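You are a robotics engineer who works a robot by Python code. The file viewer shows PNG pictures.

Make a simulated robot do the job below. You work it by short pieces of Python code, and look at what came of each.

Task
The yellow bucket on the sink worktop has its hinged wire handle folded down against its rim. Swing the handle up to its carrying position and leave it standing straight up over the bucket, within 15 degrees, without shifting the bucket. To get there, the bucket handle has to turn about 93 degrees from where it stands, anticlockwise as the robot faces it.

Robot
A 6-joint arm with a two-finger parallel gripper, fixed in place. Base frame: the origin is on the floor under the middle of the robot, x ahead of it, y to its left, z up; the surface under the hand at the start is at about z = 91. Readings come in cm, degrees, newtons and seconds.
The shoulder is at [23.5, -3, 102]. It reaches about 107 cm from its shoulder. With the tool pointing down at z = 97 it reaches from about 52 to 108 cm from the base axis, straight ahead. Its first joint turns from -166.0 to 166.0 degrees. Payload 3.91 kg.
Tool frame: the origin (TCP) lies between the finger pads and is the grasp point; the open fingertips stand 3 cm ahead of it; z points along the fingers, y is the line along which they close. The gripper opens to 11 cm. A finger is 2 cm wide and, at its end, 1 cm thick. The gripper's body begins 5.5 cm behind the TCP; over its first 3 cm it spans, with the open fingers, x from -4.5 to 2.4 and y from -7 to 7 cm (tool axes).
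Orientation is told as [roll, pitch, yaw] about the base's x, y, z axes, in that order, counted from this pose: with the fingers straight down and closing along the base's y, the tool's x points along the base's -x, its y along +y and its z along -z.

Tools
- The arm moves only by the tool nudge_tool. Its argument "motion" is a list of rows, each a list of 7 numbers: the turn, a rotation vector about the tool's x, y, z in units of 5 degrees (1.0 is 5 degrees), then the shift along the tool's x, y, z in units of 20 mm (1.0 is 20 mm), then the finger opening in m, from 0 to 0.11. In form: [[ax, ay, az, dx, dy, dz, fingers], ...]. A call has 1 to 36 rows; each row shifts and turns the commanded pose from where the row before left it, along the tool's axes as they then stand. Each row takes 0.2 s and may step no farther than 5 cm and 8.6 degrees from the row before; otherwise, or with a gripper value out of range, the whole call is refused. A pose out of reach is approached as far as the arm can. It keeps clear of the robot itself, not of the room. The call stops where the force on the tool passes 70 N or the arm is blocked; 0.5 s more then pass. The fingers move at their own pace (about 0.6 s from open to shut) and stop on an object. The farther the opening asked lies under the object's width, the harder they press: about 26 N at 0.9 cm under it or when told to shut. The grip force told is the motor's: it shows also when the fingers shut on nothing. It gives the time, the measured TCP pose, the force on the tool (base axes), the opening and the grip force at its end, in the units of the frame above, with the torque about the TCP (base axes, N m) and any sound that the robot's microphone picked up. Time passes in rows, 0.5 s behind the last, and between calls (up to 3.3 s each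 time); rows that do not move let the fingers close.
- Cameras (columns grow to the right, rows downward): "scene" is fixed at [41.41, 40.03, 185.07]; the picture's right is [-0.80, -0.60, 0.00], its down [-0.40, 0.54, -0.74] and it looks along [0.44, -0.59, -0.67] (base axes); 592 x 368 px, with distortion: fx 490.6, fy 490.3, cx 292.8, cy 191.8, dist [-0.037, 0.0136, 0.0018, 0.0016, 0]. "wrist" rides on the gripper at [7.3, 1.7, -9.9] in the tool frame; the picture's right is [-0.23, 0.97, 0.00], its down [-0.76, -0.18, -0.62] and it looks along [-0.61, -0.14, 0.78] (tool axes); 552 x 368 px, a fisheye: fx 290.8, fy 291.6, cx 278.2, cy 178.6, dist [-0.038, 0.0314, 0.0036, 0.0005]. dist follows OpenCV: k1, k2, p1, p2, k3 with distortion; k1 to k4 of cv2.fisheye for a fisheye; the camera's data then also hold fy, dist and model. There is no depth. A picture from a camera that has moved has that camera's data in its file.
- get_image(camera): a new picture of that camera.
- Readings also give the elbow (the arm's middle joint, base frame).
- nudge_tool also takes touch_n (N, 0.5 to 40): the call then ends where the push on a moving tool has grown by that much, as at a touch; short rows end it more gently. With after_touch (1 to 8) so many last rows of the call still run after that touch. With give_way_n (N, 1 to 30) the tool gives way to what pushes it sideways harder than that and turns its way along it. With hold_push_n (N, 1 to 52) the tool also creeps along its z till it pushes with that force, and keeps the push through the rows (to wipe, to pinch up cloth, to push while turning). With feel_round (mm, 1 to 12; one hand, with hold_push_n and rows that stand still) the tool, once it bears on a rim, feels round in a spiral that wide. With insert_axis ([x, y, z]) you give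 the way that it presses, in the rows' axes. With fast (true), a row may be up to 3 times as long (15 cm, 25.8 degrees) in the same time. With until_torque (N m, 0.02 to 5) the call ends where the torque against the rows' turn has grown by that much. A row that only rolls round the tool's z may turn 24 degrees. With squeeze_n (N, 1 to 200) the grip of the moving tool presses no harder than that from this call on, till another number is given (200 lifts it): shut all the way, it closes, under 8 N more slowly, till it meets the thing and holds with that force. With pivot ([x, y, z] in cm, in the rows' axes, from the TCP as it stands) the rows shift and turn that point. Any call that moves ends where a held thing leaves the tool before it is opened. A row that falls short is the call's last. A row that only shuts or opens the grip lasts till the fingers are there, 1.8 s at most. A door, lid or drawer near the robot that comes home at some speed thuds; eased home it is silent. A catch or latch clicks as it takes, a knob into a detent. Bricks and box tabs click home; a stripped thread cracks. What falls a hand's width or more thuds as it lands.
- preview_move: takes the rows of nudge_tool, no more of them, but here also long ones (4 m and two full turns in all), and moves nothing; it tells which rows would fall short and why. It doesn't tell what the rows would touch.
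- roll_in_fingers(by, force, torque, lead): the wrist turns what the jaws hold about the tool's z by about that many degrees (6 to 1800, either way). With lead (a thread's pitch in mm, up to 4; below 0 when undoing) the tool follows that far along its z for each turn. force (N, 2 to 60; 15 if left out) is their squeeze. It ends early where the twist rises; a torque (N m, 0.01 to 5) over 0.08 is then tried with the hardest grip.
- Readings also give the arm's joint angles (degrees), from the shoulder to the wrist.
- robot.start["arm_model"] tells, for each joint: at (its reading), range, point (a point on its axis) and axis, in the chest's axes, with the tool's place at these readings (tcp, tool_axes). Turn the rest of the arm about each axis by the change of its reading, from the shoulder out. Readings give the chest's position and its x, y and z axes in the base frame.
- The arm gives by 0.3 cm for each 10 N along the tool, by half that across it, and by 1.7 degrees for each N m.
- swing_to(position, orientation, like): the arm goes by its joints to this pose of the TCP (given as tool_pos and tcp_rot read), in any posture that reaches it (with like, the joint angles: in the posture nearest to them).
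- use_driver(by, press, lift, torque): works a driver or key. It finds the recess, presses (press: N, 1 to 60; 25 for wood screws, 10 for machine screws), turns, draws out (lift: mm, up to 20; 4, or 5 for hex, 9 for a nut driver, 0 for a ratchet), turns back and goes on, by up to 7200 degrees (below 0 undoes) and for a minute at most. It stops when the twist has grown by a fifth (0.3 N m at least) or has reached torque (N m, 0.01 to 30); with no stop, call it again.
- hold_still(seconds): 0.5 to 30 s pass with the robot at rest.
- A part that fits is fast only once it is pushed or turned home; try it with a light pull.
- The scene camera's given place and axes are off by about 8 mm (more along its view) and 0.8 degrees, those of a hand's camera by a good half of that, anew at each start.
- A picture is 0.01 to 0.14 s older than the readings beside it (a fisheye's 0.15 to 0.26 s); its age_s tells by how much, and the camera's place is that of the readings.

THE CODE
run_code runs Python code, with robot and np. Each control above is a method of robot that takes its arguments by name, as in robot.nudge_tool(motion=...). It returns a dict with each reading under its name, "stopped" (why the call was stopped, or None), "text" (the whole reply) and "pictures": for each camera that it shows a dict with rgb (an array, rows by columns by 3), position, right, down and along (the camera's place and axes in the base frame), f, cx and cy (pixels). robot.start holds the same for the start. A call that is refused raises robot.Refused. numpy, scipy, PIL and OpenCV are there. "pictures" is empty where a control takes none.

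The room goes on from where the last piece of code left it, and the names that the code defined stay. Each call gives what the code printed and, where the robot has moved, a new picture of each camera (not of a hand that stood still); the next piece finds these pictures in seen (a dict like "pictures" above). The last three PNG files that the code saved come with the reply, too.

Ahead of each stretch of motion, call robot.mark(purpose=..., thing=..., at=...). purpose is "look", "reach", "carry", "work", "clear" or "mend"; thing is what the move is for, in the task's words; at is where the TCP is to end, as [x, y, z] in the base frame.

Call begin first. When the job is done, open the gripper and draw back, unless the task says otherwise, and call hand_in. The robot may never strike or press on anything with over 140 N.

Request:
begin()

```text
The code runs in /workdir/runs/start0.
time_s: 0.0
tool_pos: [61.86, -16.38, 141.29]
tcp_rot: [-0.1, -0.1, 0.1]
contact_force: [-0.5, 0.0, 1.5]
moment: [-0.01, 0.01, 0.01]
opening: 11.0
gripper_force: 0.0
joint angles: [19.1, -4.7, 0.0, 77.6, -0.1, 106.9, -19.2]
elbow: [24.06, -3.14, 145.13]
chest position: [23.59, -0.07, 102.03]
chest axes: [[1.0, 0.0004, -0.0001], [-0.0004, 1.0, 0.0], [0.0001, 0.0, 1.0]]
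at 0 s; pictures: scene, wrist
```

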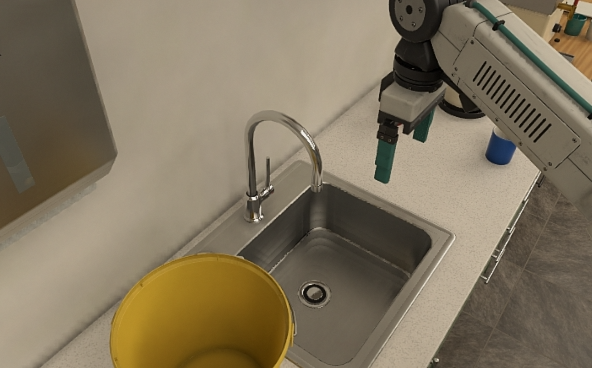

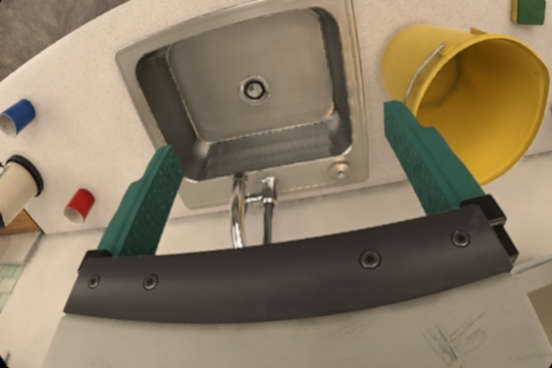

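```python
from PIL import Image
import cv2
print(robot.start.keys())
for k,v in robot.start.items():
    if k not in('pictures',): print(k,v)
P=robot.start['pictures']
for c in P:
    print(c,{k:v for k,v in P[c].items() if k!='rgb'})
def crop(rgb,box,s,name):
    im=Image.fromarray(rgb).crop(box); im=im.resize((im.width*s,im.height*s),Image.BICUBIC); im.save(name)
crop(P['scene']['rgb'],(90,228,320,368),5,'a.png')
crop(P['wrist']['rgb'],(372,0,552,200),5,'b.png')
```

```text
dict_keys(['stopped', 'text', 'time_s', 'tool_pos', 'tcp_rot', 'contact_force', 'moment', 'opening', 'gripper_force', 'joint angles', 'elbow', 'chest position', 'chest axes', 'pictures', 'arm_model'])
stopped None
text time_s: 0.0
tool_pos: [61.86, -16.38, 141.29]
tcp_rot: [-0.1, -0.1, 0.1]
contact_force: [-0.5, 0.0, 1.5]
moment: [-0.01, 0.01, 0.01]
opening: 11.0
gripper_force: 0.0
joint angles: [19.1, -4.7, 0.0, 77.6, -0.1, 106.9, -19.2]
elbow: [24.06, -3.14, 145.13]
chest position: [23.59, -0.07, 102.03]
chest axes: [[1.0, 0.0004, -0.0001], [-0.0004, 1.0, 0.0], [0.0001, 0.0, 1.0]]
time_s 0.0
tool_pos [61.86, -16.38, 141.29]
tcp_rot [-0.1, -0.1, 0.1]
contact_force [-0.5, 0.0, 1.5]
moment [-0.01, 0.01, 0.01]
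opening 11.0
gripper_force 0.0
joint angles [19.1, -4.7, 0.0, 77.6, -0.1, 106.9, -19.2]
elbow [24.06, -3.14, 145.13]
chest position [23.59, -0.07, 102.03]
chest axes [[1.0, 0.0004, -0.0001], [-0.0004, 1.0, 0.0], [0.0001, 0.0, 1.0]]
arm_model {'at': [19.12, -4.66, 0.0, 77.64, -0.07, 106.87, -19.15], 'range': [[-164.0, 164.0], [-84.0, 118.0], [0.0, 0.0], [2.0, 147.0], [-164.0, 164.0], [-115.0, 115.0], [-172.0, 172.0]], 'point': [[-0.01, -3.0, -14.99], [-0.01, -3.0, 0.01], [-1.0, -2.65, 12.87], [0.58, -3.2, 43.2], [11.87, -7.12, 51.19], [38.29, -16.28, 59.75], [38.3, -16.29, 52.75]], 'axis': [[0.0001, 0.0, -1.0], [0.3276, 0.9448, 0.0], [0.0, 0.0, 0.0], [0.3276, 0.9448, 0.0], [0.9034, -0.3132, 0.2928], [0.3279, 0.9447, -0.0011], [0.0023, -0.0019, -1.0]], 'slides': [False, False, False, False, False, False, False], 'tcp': [38.33, -16.32, 39.25], 'tool_axes': [[-1.0, -0.0002, -0.0023], [-0.0002, 1.0, -0.0019], [0.0023, -0.0019, -1.0]]}
scene {'position': array([ 41.41,  40.03, 185.07]), 'right': array([-0.8, -0.6,  0. ]), 'down': array([-0.4037,  0.5383, -0.7398]), 'along': array([ 0.4439, -0.5918, -0.6728]), 'f': 490.6, 'cx': 292.8, 'cy': 191.8, 'fy': 490.3, 'dist': array([-0.037 ,  0.0136,  0.0018,  0.0016,  0.    ]), 'model': 'radial', 'age_s': 0.083}
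wrist {'position': array([ 54.56, -14.52, 151.1 ]), 'right': array([ 0.2272,  0.9739, -0.0014]), 'down': array([ 0.7602, -0.1764,  0.6253]), 'along': array([ 0.6087, -0.1431, -0.7803]), 'f': 290.8, 'cx': 278.2, 'cy': 178.6, 'fy': 291.6, 'dist': array([-0.038 ,  0.0314,  0.0036,  0.0005]), 'model': 'fisheye', 'age_s': 0.215}
at 0 s; pictures: a.png, b.png
```

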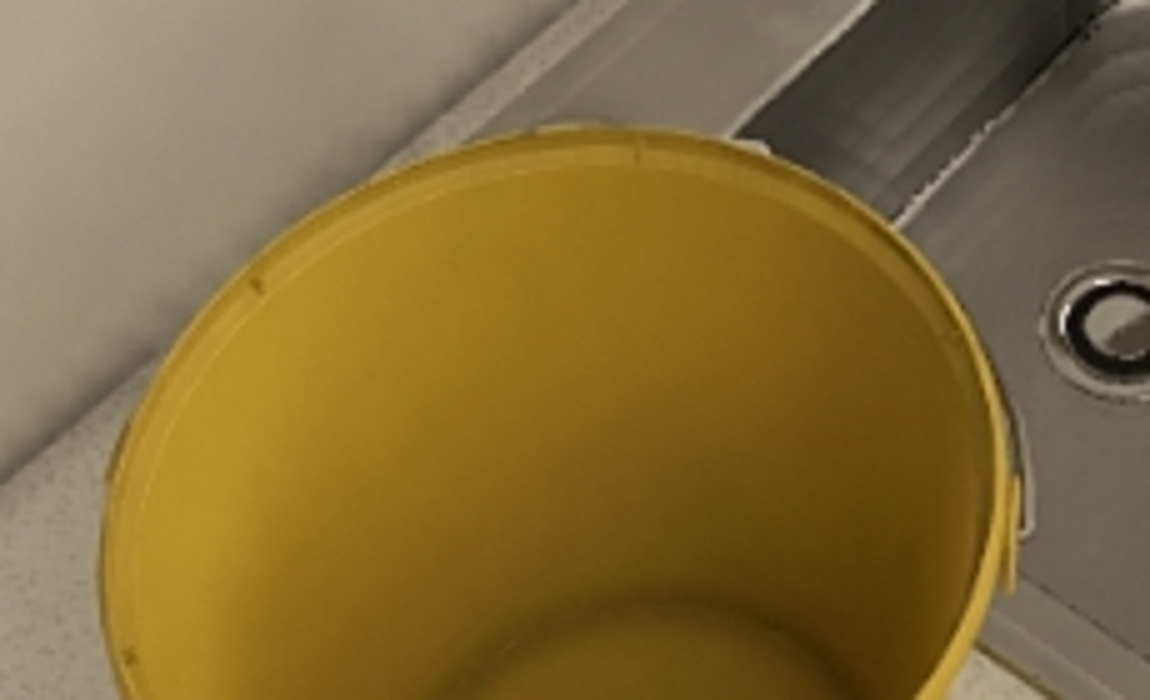

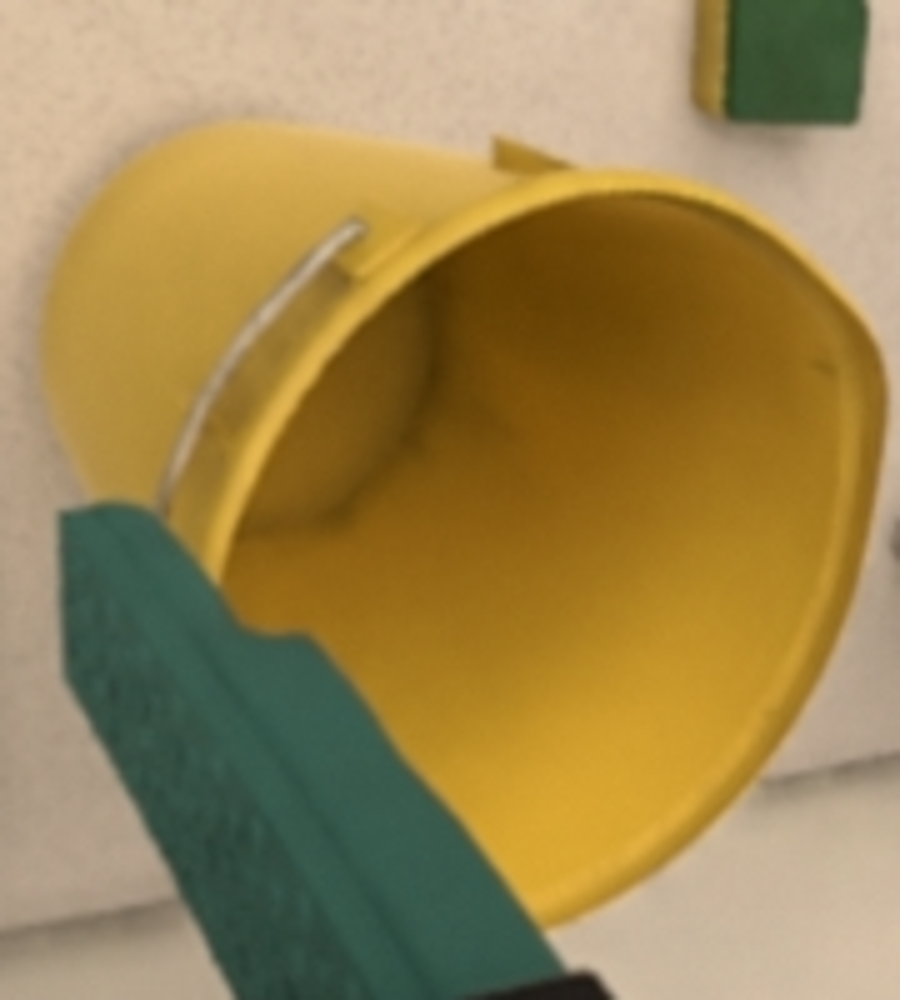

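```python
from scipy.optimize import least_squares
from scipy.spatial.transform import Rotation as Rot
def KD(c):
    return np.array([[c['f'],0,c['cx']],[0,c['fy'],c['cy']],[0,0,1.]]),np.array(c['dist'],float)
def Rc(c): return np.array([c['right'],c['down'],c['along']],float)
def proj(c,X):
    X=np.atleast_2d(X).astype(float); Y=(X-c['position'])@Rc(c).T; K,D=KD(c)
    if c['model']=='fisheye':
        r=np.hypot(Y[:,0],Y[:,1]); th=np.arctan2(r,Y[:,2]); td=th*(1+D[0]*th**2+D[1]*th**4+D[2]*th**6+D[3]*th**8)
        return np.c_[c['cx']+c['f']*td*Y[:,0]/r,c['cy']+c['fy']*td*Y[:,1]/r]
    return cv2.projectPoints(Y.reshape(-1,1,3),np.zeros(3),np.zeros(3),K,D)[0].reshape(-1,2)
def ray(c,uv):
    uv=np.atleast_2d(uv).astype(float).reshape(-1,1,2); K,D=KD(c)
    n=(cv2.fisheye.undistortPoints(uv,K,D) if c['model']=='fisheye' else cv2.undistortPoints(uv,K,D)).reshape(-1,2)
    d=np.c_[n,np.ones(len(n))]@Rc(c); return d/np.linalg.norm(d,axis=1)[:,None]
def onz(c,uv,z):
    d=ray(c,uv); return c['position']+d*((z-c['position'][2])/d[:,2])[:,None]
def tri(obs):
    A=np.zeros((3,3));b=np.zeros(3)
    for c,uv in obs:
        d=ray(c,uv)[0];M=np.eye(3)-np.outer(d,d);A+=M;b+=M@c['position']
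    X=np.linalg.solve(A,b)
    return X,[float(np.linalg.norm(np.cross(X-c['position'],ray(c,uv)[0]))) for c,uv in obs]
S0=P['scene'];W0=P['wrist']
fs=lambda p:np.array(p,float)/5+[90,228]-0.5
fw=lambda p:np.array(p,float)/5+[372,0]-0.5
print('pivot',tri([(S0,fs([1028,532])),(W0,fw([357,225]))]))
rs=fs([[120,690],[100,570],[115,470],[160,365],[230,275],[310,210],[400,168],[500,138],[620,127],[720,142],[800,170],[900,232],[965,315],[1000,400],[1008,480],[990,600],[945,690]])
rw=fw([[200,545],[235,440],[290,350],[370,275],[450,220],[530,185],[620,170],[700,185],[870,560],[825,680],[750,785],[650,870],[560,925]])
def res(p):
    return np.r_[np.linalg.norm(onz(S0,rs,p[2])[:,:2]-p[:2],axis=1)-p[3],np.linalg.norm(onz(W0,rw,p[2])[:,:2]-p[:2],axis=1)-p[3]]
r=least_squares(res,[70,20,115,13]);print(r.x,np.round(r.fun,2))
crop(S0['rgb'],(180,240,260,275),12,'a.png')
crop(S0['rgb'],(0,0,592,368),2,'b.png')
crop(W0['rgb'],(0,0,552,368),2,'c.png')
```

```text
pivot (array([ 65.82562586,   5.78523966, 115.57408245]), [0.8314957498334541, 0.8314957498334854])
[ 79.36259351  13.72810454 115.88215258  15.01805258] [-0.57 -0.34 -0.09  0.26  0.59  0.79  0.63  0.58  0.48  0.22  0.03 -0.11
 -0.4  -0.54 -0.72 -0.77 -0.89 -0.56 -0.06  0.23  0.23  0.38  0.57  0.8
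  0.86  0.88  0.46 -0.31 -1.25 -1.4 ]
at 0 s; pictures: a.png, b.png, c.png
```

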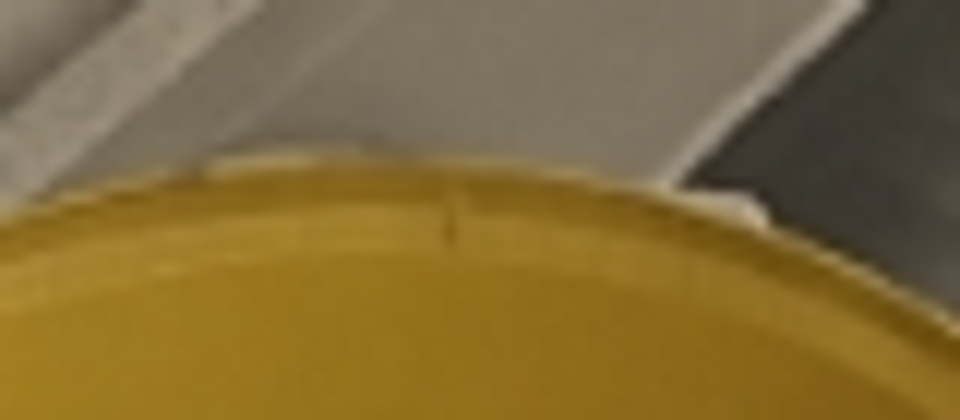

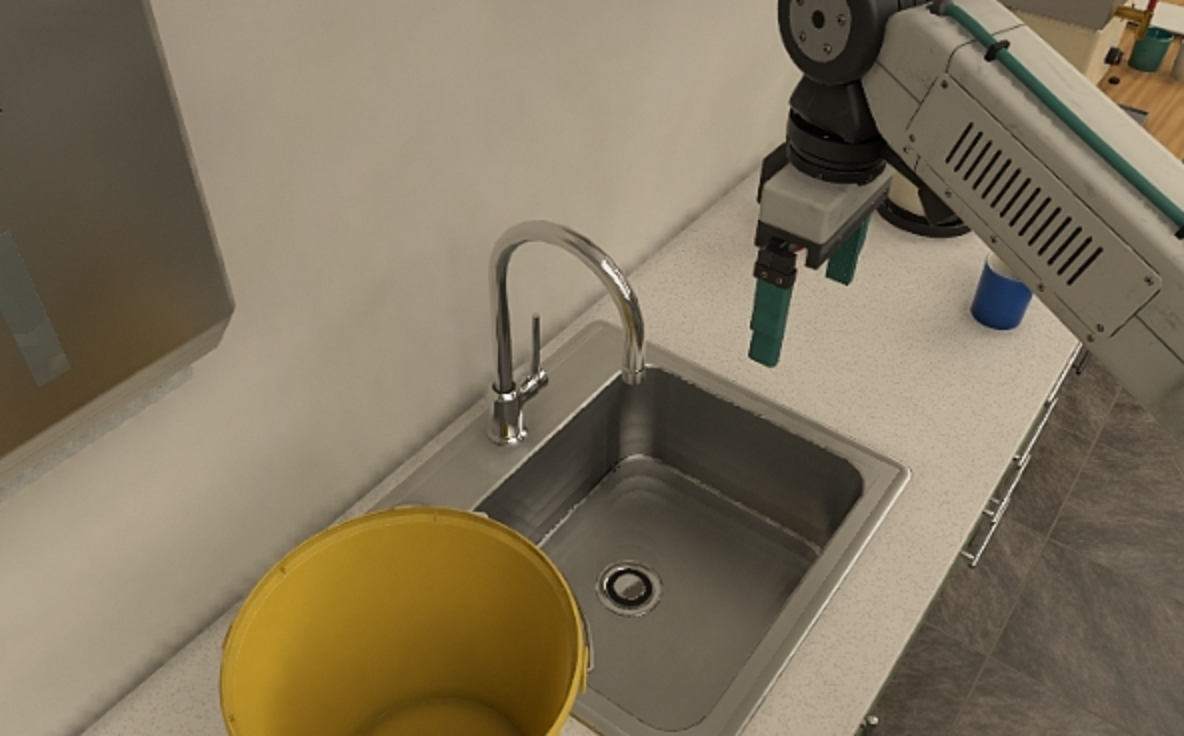

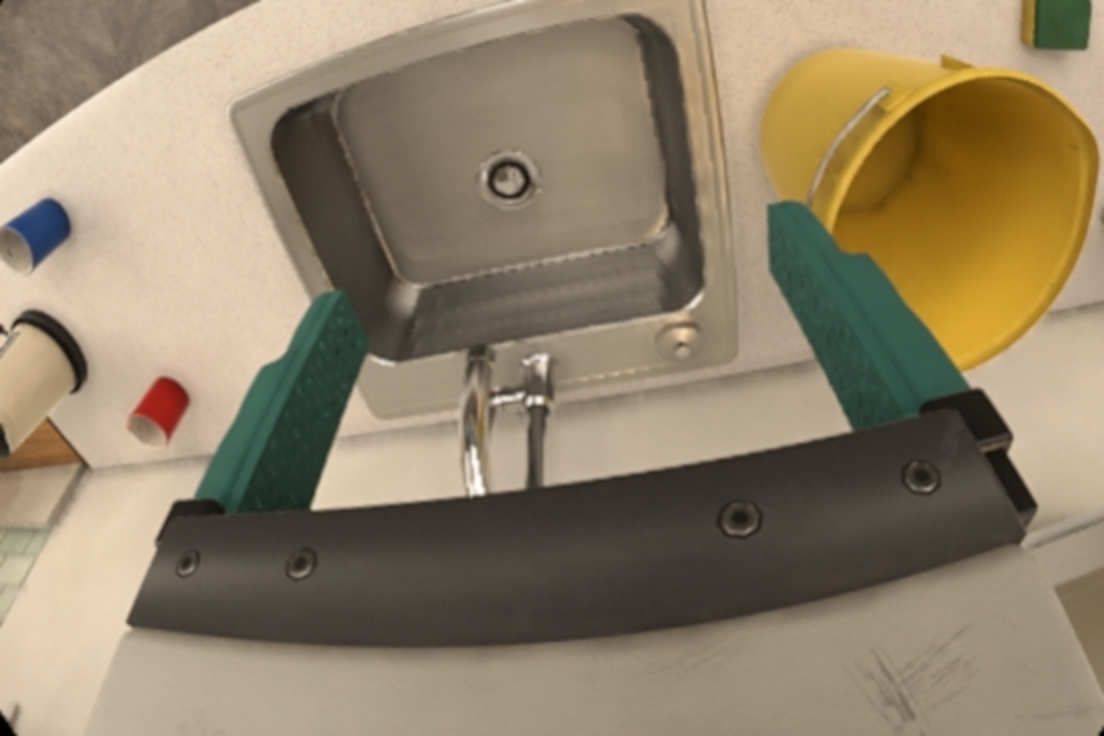

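```python
h=lambda p:np.array(p,float)/2-0.5
for n,a,b in [('drain',[629,585],[508,179]),('spout',[634,380],[481,350]),('tapbase',[508,435],[537,365]),('sinkcorner near',[908,467],[231,103]),('sinkcorner far',[603,321],[378,415]),('tapjoint',[538,378],[497,397])]:
    print(n,tri([(S0,h(a)),(W0,h(b))]), onz(S0,h(a),91),onz(W0,h(b),91))
print('wall scene',onz(S0,h([[85,730],[230,610],[650,260],[750,175]]),91))
print('wall wrist',onz(W0,h([[100,468],[200,459],[345,436],[780,365],[1080,305]]),91))
for c,pts in((S0,rs),(W0,rw)):
  for z in (114,116,118,120):
    Q=onz(c,pts,z)[:,:2]
    r=least_squares(lambda p:np.linalg.norm(Q-p[:2],axis=1)-p[2],[75,15,14]);print(z,r.x.round(2),np.round(r.fun,2))
for x in (88,90,92,94,100,104):
    d=ray(S0,h([[232,305],[218,345],[150,0],[0,455]]));print(x,(S0['position']+d*((x-41.41)/d[:,0])[:,None]).round(1).tolist())
crop(S0['rgb'],(230,90,340,235),6,'a.png')
crop(W0['rgb'],(210,150,310,260),8,'b.png')
crop(S0['rgb'],(350,50,470,200),6,'c.png')
```

```text
drain (array([ 83.4590381 , -27.97685768,  74.39578199]), [1.726769378663221, 1.726769378663181]) [[ 78.72022347 -17.92283904  91.        ]] [[ 75.77492745 -25.11500182  91.        ]]
spout (array([ 85.65201933, -28.99289067, 109.99972418]), [1.2382443726041161, 1.2382443726041152]) [[ 98.63311798 -47.57241819  91.        ]] [[ 97.82036047 -35.03960313  91.        ]]
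tapbase (array([106.30775456, -29.64826476,  87.83475366]), [1.4744228559297194, 1.474422855929755]) [[105.89494701 -28.26195175  91.        ]] [[101.95810396 -28.46393815  91.        ]]
sinkcorner near (array([ 57.54615779, -47.1259257 ,  99.63385758]), [1.1728712042367875, 1.1728712042367961]) [[ 60.26997367 -55.13213367  91.        ]] [[ 56.83829803 -53.33461263  91.        ]]
sinkcorner far (array([110.37907579, -57.21170204,  88.17648905]), [1.5723570571939316, 1.572357057193925]) [[110.17516865 -55.84102154  91.        ]] [[105.96413137 -54.24178335  91.        ]]
tapjoint (array([104.60092143, -34.55271313,  95.51295902]), [1.676474508954608, 1.6764745089545707]) [[109.90545377 -39.65532255  91.        ]] [[106.31777759 -35.40907236  91.        ]]
wall scene [[ 113.24571589   31.08876078   91.        ]
 [ 113.16256028   12.417732     91.        ]
 [ 113.51297005  -73.61218364   91.        ]
 [ 114.04716079 -107.70518881   91.        ]]
wall wrist [[ 108.69547527 -129.74079811   91.        ]
 [ 109.78003074  -96.02765901   91.        ]
 [ 109.17175349  -61.88656668   91.        ]
 [ 109.75451058    4.83349761   91.        ]
 [ 110.30217779   63.90255685   91.        ]]
114 [81.2  12.56 15.07] [-0.13 -0.17 -0.14  0.01  0.19  0.29  0.09  0.04  0.   -0.14 -0.19 -0.07
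 -0.1  -0.02 -0.01  0.16  0.19]
116 [80.08 13.34 14.65] [-0.13 -0.16 -0.14  0.01  0.18  0.28  0.08  0.04  0.   -0.14 -0.18 -0.07
 -0.1  -0.02 -0.01  0.16  0.19]
118 [78.96 14.11 14.22] [-0.13 -0.16 -0.13  0.01  0.18  0.28  0.08  0.04  0.   -0.13 -0.18 -0.07
 -0.1  -0.02 -0.01  0.16  0.18]
120 [77.84 14.88 13.8 ] [-0.12 -0.15 -0.13  0.01  0.17  0.27  0.08  0.03  0.   -0.13 -0.17 -0.06
 -0.1  -0.02 -0.01  0.15  0.17]
114 [79.43 16.07 15.52] [ 0.07  0.27  0.27 -0.05 -0.16 -0.18 -0.15 -0.22  0.33  0.33  0.03 -0.41
 -0.15]
116 [78.09 14.42 14.69] [ 0.07  0.26  0.26 -0.04 -0.15 -0.17 -0.14 -0.21  0.31  0.31  0.03 -0.38
 -0.14]
118 [76.75 12.77 13.85] [ 0.06  0.24  0.24 -0.04 -0.14 -0.16 -0.13 -0.2   0.29  0.3   0.03 -0.36
 -0.13]
120 [75.41 11.12 13.01] [ 0.06  0.23  0.23 -0.04 -0.13 -0.15 -0.12 -0.19  0.27  0.28  0.03 -0.34
 -0.13]
88 [[88.0, 14.7, 147.9], [88.0, 16.4, 145.8], [88.0, 14.2, 166.9], [88.0, 30.2, 147.5]]
90 [[90.0, 13.6, 146.3], [90.0, 15.4, 144.2], [90.0, 13.1, 166.1], [90.0, 29.8, 145.9]]
92 [[92.0, 12.5, 144.8], [92.0, 14.4, 142.5], [92.0, 12.0, 165.3], [92.0, 29.4, 144.3]]
94 [[94.0, 11.4, 143.2], [94.0, 13.4, 140.8], [94.0, 10.9, 164.5], [94.0, 29.0, 142.6]]
100 [[100.0, 8.2, 138.4], [100.0, 10.3, 135.7], [100.0, 7.6, 162.2], [100.0, 27.7, 137.8]]
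104 [[104.0, 6.0, 135.2], [104.0, 8.3, 132.4], [104.0, 5.4, 160.6], [104.0, 26.9, 134.6]]
at 0 s; pictures: a.png, b.png, c.png
```

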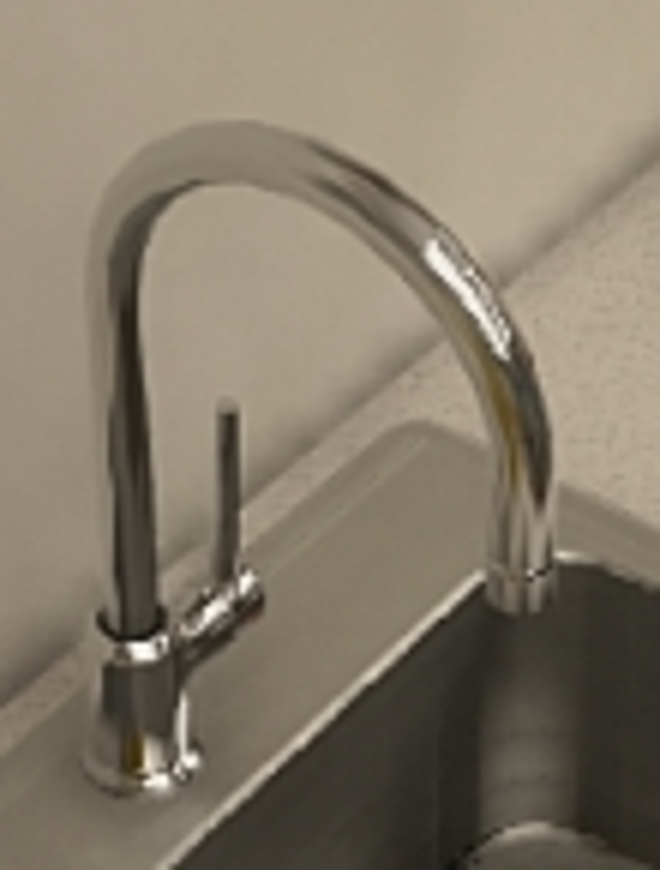

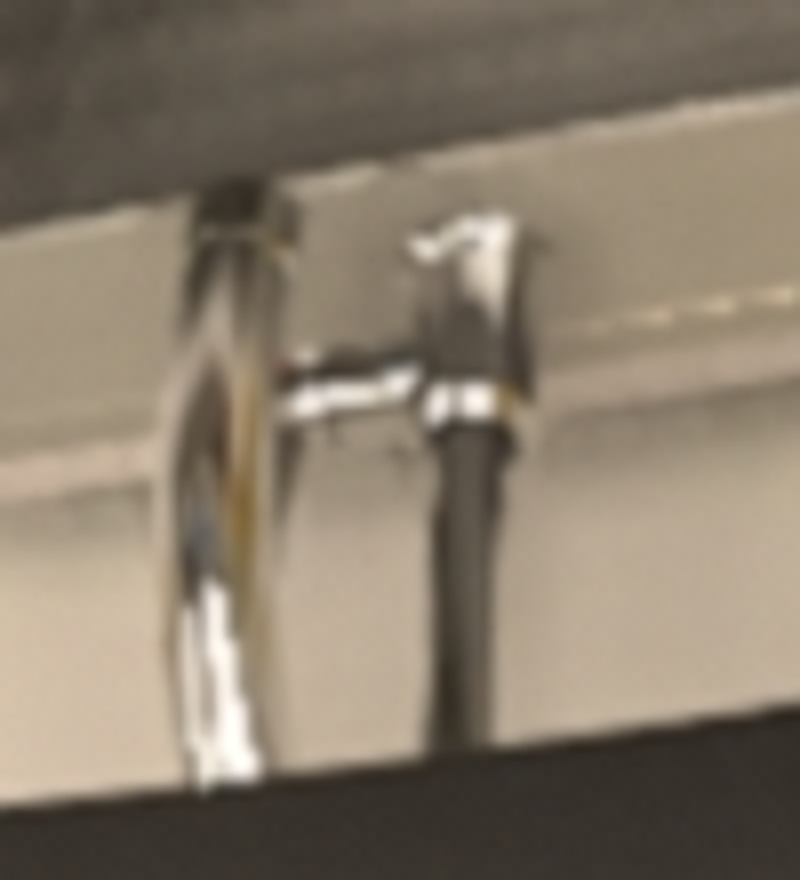

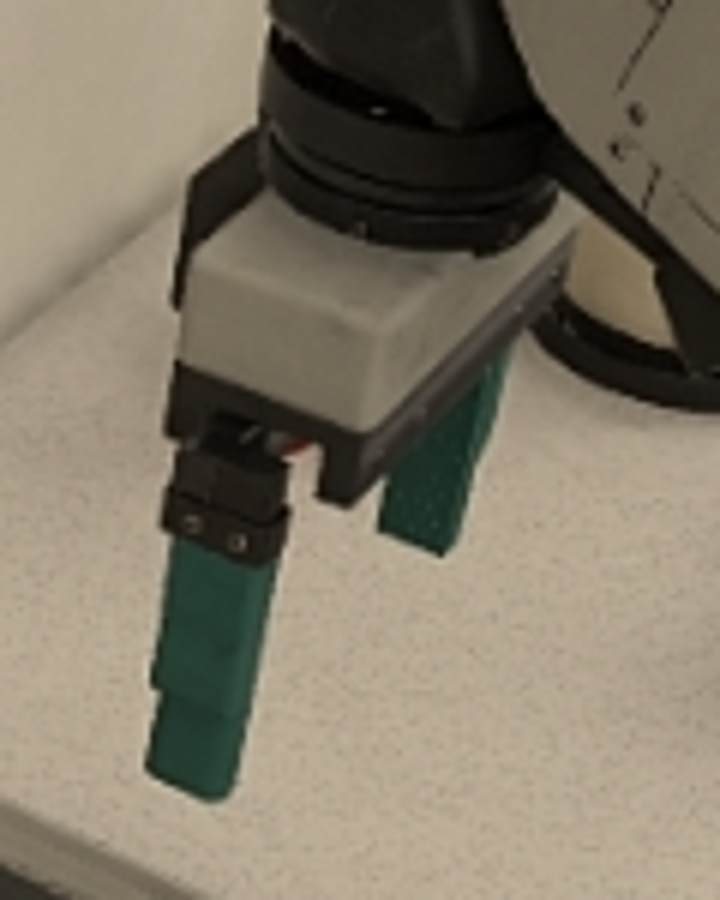

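```python
R0=np.diag([-1.,1,-1])
def RM(rpy): return Rot.from_euler('xyz',rpy,degrees=True).as_matrix()@R0
def RPY(R): return Rot.from_matrix(R@R0).as_euler('xyz',degrees=True)
def pose(r): return np.array(r['tool_pos'],float),RM(r['tcp_rot'])
def rows_from(p,R,poses):
    rows=[]
    for q,Q,g in poses:
        rv=Rot.from_matrix(R.T@Q).as_rotvec(degrees=True); d=R.T@(q-p)
        rows.append([*map(float,rv/5),*map(float,d/2),float(g)]); p,R=q,Q
    return rows
def ease(n):
    t=np.arange(1,n+1)/n; return t*t*(3-2*t)
def line(p,R,q,Q,n,g0,g1):
    rv=Rot.from_matrix(Q@R.T).as_rotvec()
    return [(p+(q-p)*s,Rot.from_rotvec(rv*s).as_matrix()@R,g0+(g1-g0)*s) for s in ease(n)]
AM=robot.start['arm_model'];CH=np.array(robot.start['chest position'])
def fk(qd):
    T=np.eye(4);pts=[]
    for i in range(7):
        pt=np.array(AM['point'][i]);pts.append(T[:3,:3]@pt+T[:3,3]+CH)
        ax=np.array(AM['axis'][i])
        if np.linalg.norm(ax)<.5: continue
        Ri=Rot.from_rotvec(ax/np.linalg.norm(ax)*np.radians(qd[i]-AM['at'][i])).as_matrix()
        Ti=np.eye(4);Ti[:3,:3]=Ri;Ti[:3,3]=pt-Ri@pt;T=T@Ti
    return T[:3,:3]@np.array(AM['tcp'])+T[:3,3]+CH,T[:3,:3]@np.array(AM['tool_axes']).T,np.array(pts)
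def ik(p,R,q0):
    def f(q):
        a,B,_=fk(q);return np.r_[a-p,Rot.from_matrix(B@R.T).as_rotvec()*30,q[2]]
    r=least_squares(f,q0);return r.x,r.cost
cur=robot.start
q0=np.array(cur['joint angles'])
for p,e in [((73,-10,128),(40,0,5)),((74.4,-3.8,113),(85,0,-15)),((86,-2.5,115),(45,0,30)),((79,-4,114),(65,0,0))]:
    q,c=ik(np.array(p,float),RM(e),q0);print(p,e,q.round(0),round(c,4),fk(q)[2][[3,4,5]].round(0).tolist())
p,R=pose(cur)
rows=rows_from(p,R,line(p,R,np.array([73,-10,128.]),RM((40,0,5)),10,.11,.11))
print(robot.preview_move(motion=rows)['text'])
robot.mark(purpose='reach',thing='bucket handle',at=[73,-10,128])
cur=robot.nudge_tool(motion=rows);print(cur['text'])
```

```text
(73, -10, 128) (40, 0, 5) [ 22.  10.   0.  86.  36. 102. -24.] 0.0 [[34.0, -7.0, 144.0], [47.0, -12.0, 147.0], [74.0, -23.0, 144.0]]
(74.4, -3.8, 113) (85, 0, -15) [ 24.  17.  -0. 118.  80.  93. -45.] 0.0 [[39.0, -10.0, 142.0], [50.0, -15.0, 135.0], [69.0, -24.0, 115.0]]
(86, -2.5, 115) (45, 0, 30) [ 10.  35.   0.  68.  35. 106. -39.] 0.0 [[51.0, -8.0, 135.0], [65.0, -10.0, 136.0], [93.0, -15.0, 129.0]]
(79, -4, 114) (65, 0, 0) [ 19.  21.  -0.  99.  59.  93. -35.] 0.0 [[42.0, -10.0, 141.0], [55.0, -14.0, 137.0], [79.0, -23.0, 123.0]]
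every row is in reach
time_s: 2.5
tool_pos: [72.85, -10.05, 127.85]
tcp_rot: [39.8, 0.0, 4.7]
contact_force: [0.4, 0.2, -0.2]
moment: [0.01, 0.0, 0.0]
opening: 11.0
gripper_force: 0.0
joint angles: [21.8, 9.3, 0.0, 86.3, 35.9, 102.0, -24.5]
elbow: [33.8, -7.04, 143.75]
joints allow a turn about the tool's z of: [190.0, -140.0]
chest position: [23.59, -0.08, 102.03]
chest axes: [[1.0, 0.0, -0.0001], [0.0, 1.0, 0.0], [0.0001, 0.0, 1.0]]
at 2 s; pictures: scene, wrist
```

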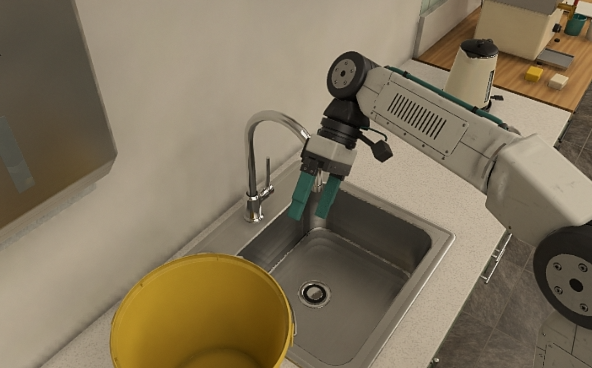

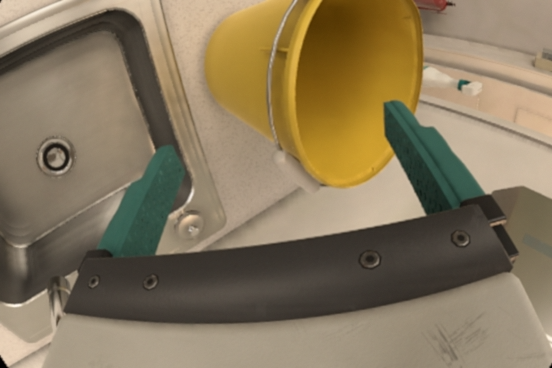

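```python
S1=seen['scene'];W1=seen['wrist'];cur1=cur
print({k:v for k,v in W1.items() if k!='rgb'})
def avg(cam,n=6):
    L=[robot.get_image(camera=cam)['pictures'][cam] for i in range(n)]
    c=dict(L[-1]);c['rgb']=np.mean([l['rgb'] for l in L],axis=0).round().astype(np.uint8);return c
crop(W1['rgb'],(240,0,440,210),5,'a.png')
crop(W1['rgb'],(255,110,355,210),10,'b.png')
crop(S1['rgb'],(270,130,370,230),10,'c.png')
```

```text
{'position': array([ 65.89, -15.72, 136.62]), 'right': array([0.1642, 0.7638, 0.6242]), 'down': array([ 0.8022, -0.4716,  0.3661]), 'along': array([ 0.574 ,  0.4406, -0.6902]), 'f': 290.8, 'cx': 278.2, 'cy': 178.6, 'fy': 291.6, 'dist': array([-0.038 ,  0.0314,  0.0036,  0.0005]), 'model': 'fisheye', 'age_s': 0.214}
at 2 s; pictures: a.png, b.png, c.png
```

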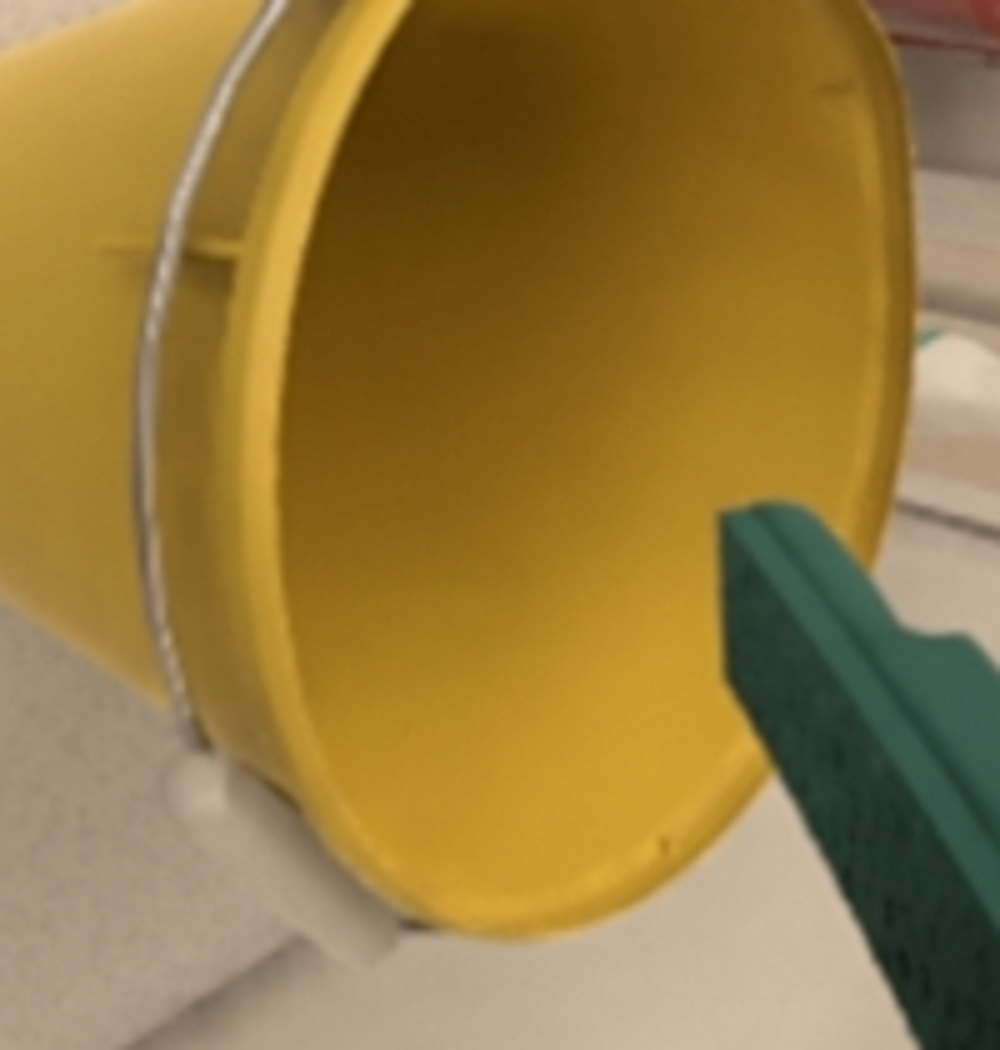

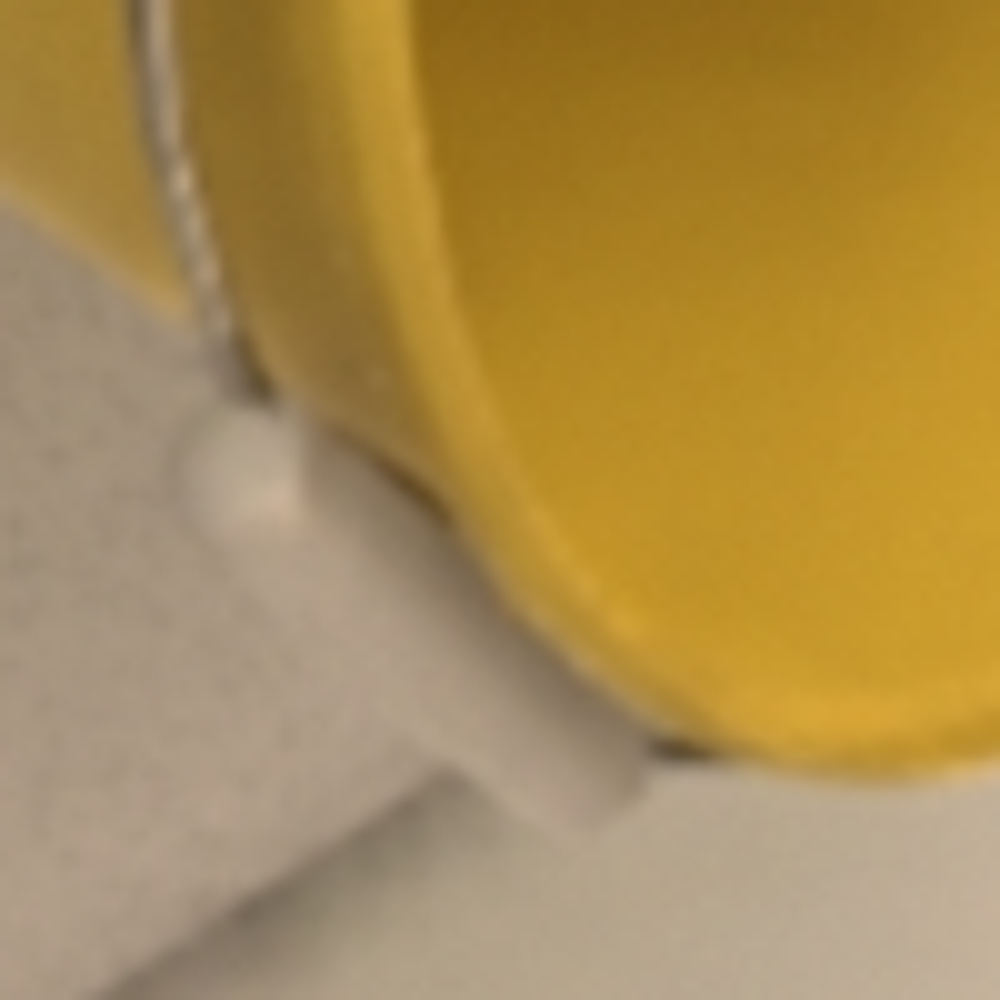

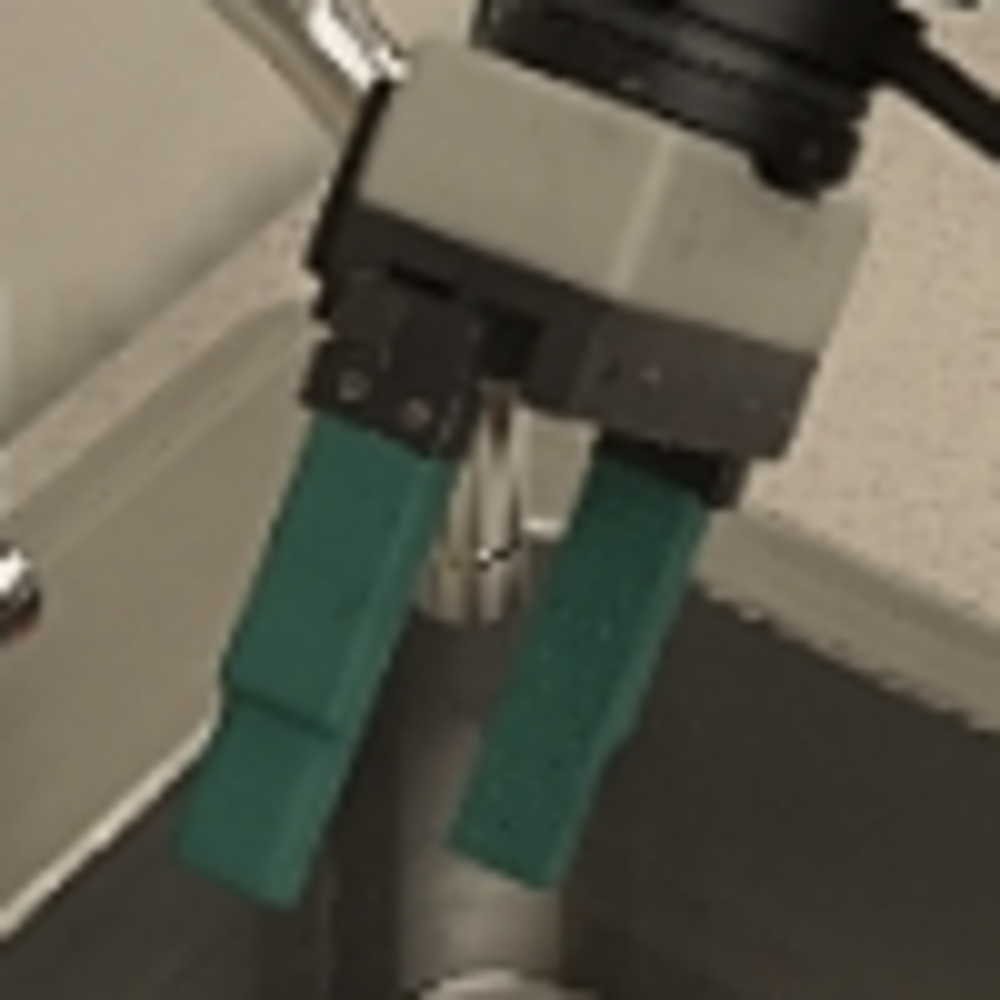

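```python
def sheet(items,name,s=10,w=40,cols=4):
    from PIL import ImageDraw
    n=len(items);rws=(n+cols-1)//cols
    out=Image.new('RGB',(cols*w*s,rws*w*s))
    for i,(c,uv) in enumerate(items):
        x0=int(round(uv[0]))-w//2;y0=int(round(uv[1]))-w//2
        im=Image.fromarray(c['rgb']).crop((x0,y0,x0+w,y0+w)).resize((w*s,w*s),Image.BICUBIC)
        d=ImageDraw.Draw(im);x=(uv[0]-x0+.5)*s;y=(uv[1]-y0+.5)*s
        d.ellipse([x-3,y-3,x+3,y+3],fill=(255,0,0));d.text((3,3),f'{i}: {uv[0]:.1f},{uv[1]:.1f}',fill=(0,255,255))
        out.paste(im,((i%cols)*w*s,(i//cols)*w*s))
    out.save(name)
sheet([(S0,(314,292)),(W0,(253.5,89)),(W1,(55,156)),(W1,(170,145)),
(W0,(341,174.5)),(W1,(192,231)),(W1,(184,173)),(W1,(383.5,102.1)),
(W0,(536,73)),(W1,(406,17)),(W0,(525,142)),(W1,(411,99)),
(S0,(141,285)),(W1,(372.5,168.5)),(S0,(115,359)),(W1,(385,134.5))],'a.png',s=8)
crop(W1['rgb'],(0,0,280,368),3,'b.png')
crop(S1['rgb'],(260,290,320,368),12,'c.png')
```

```text
at 2 s; pictures: a.png, b.png, c.png
```

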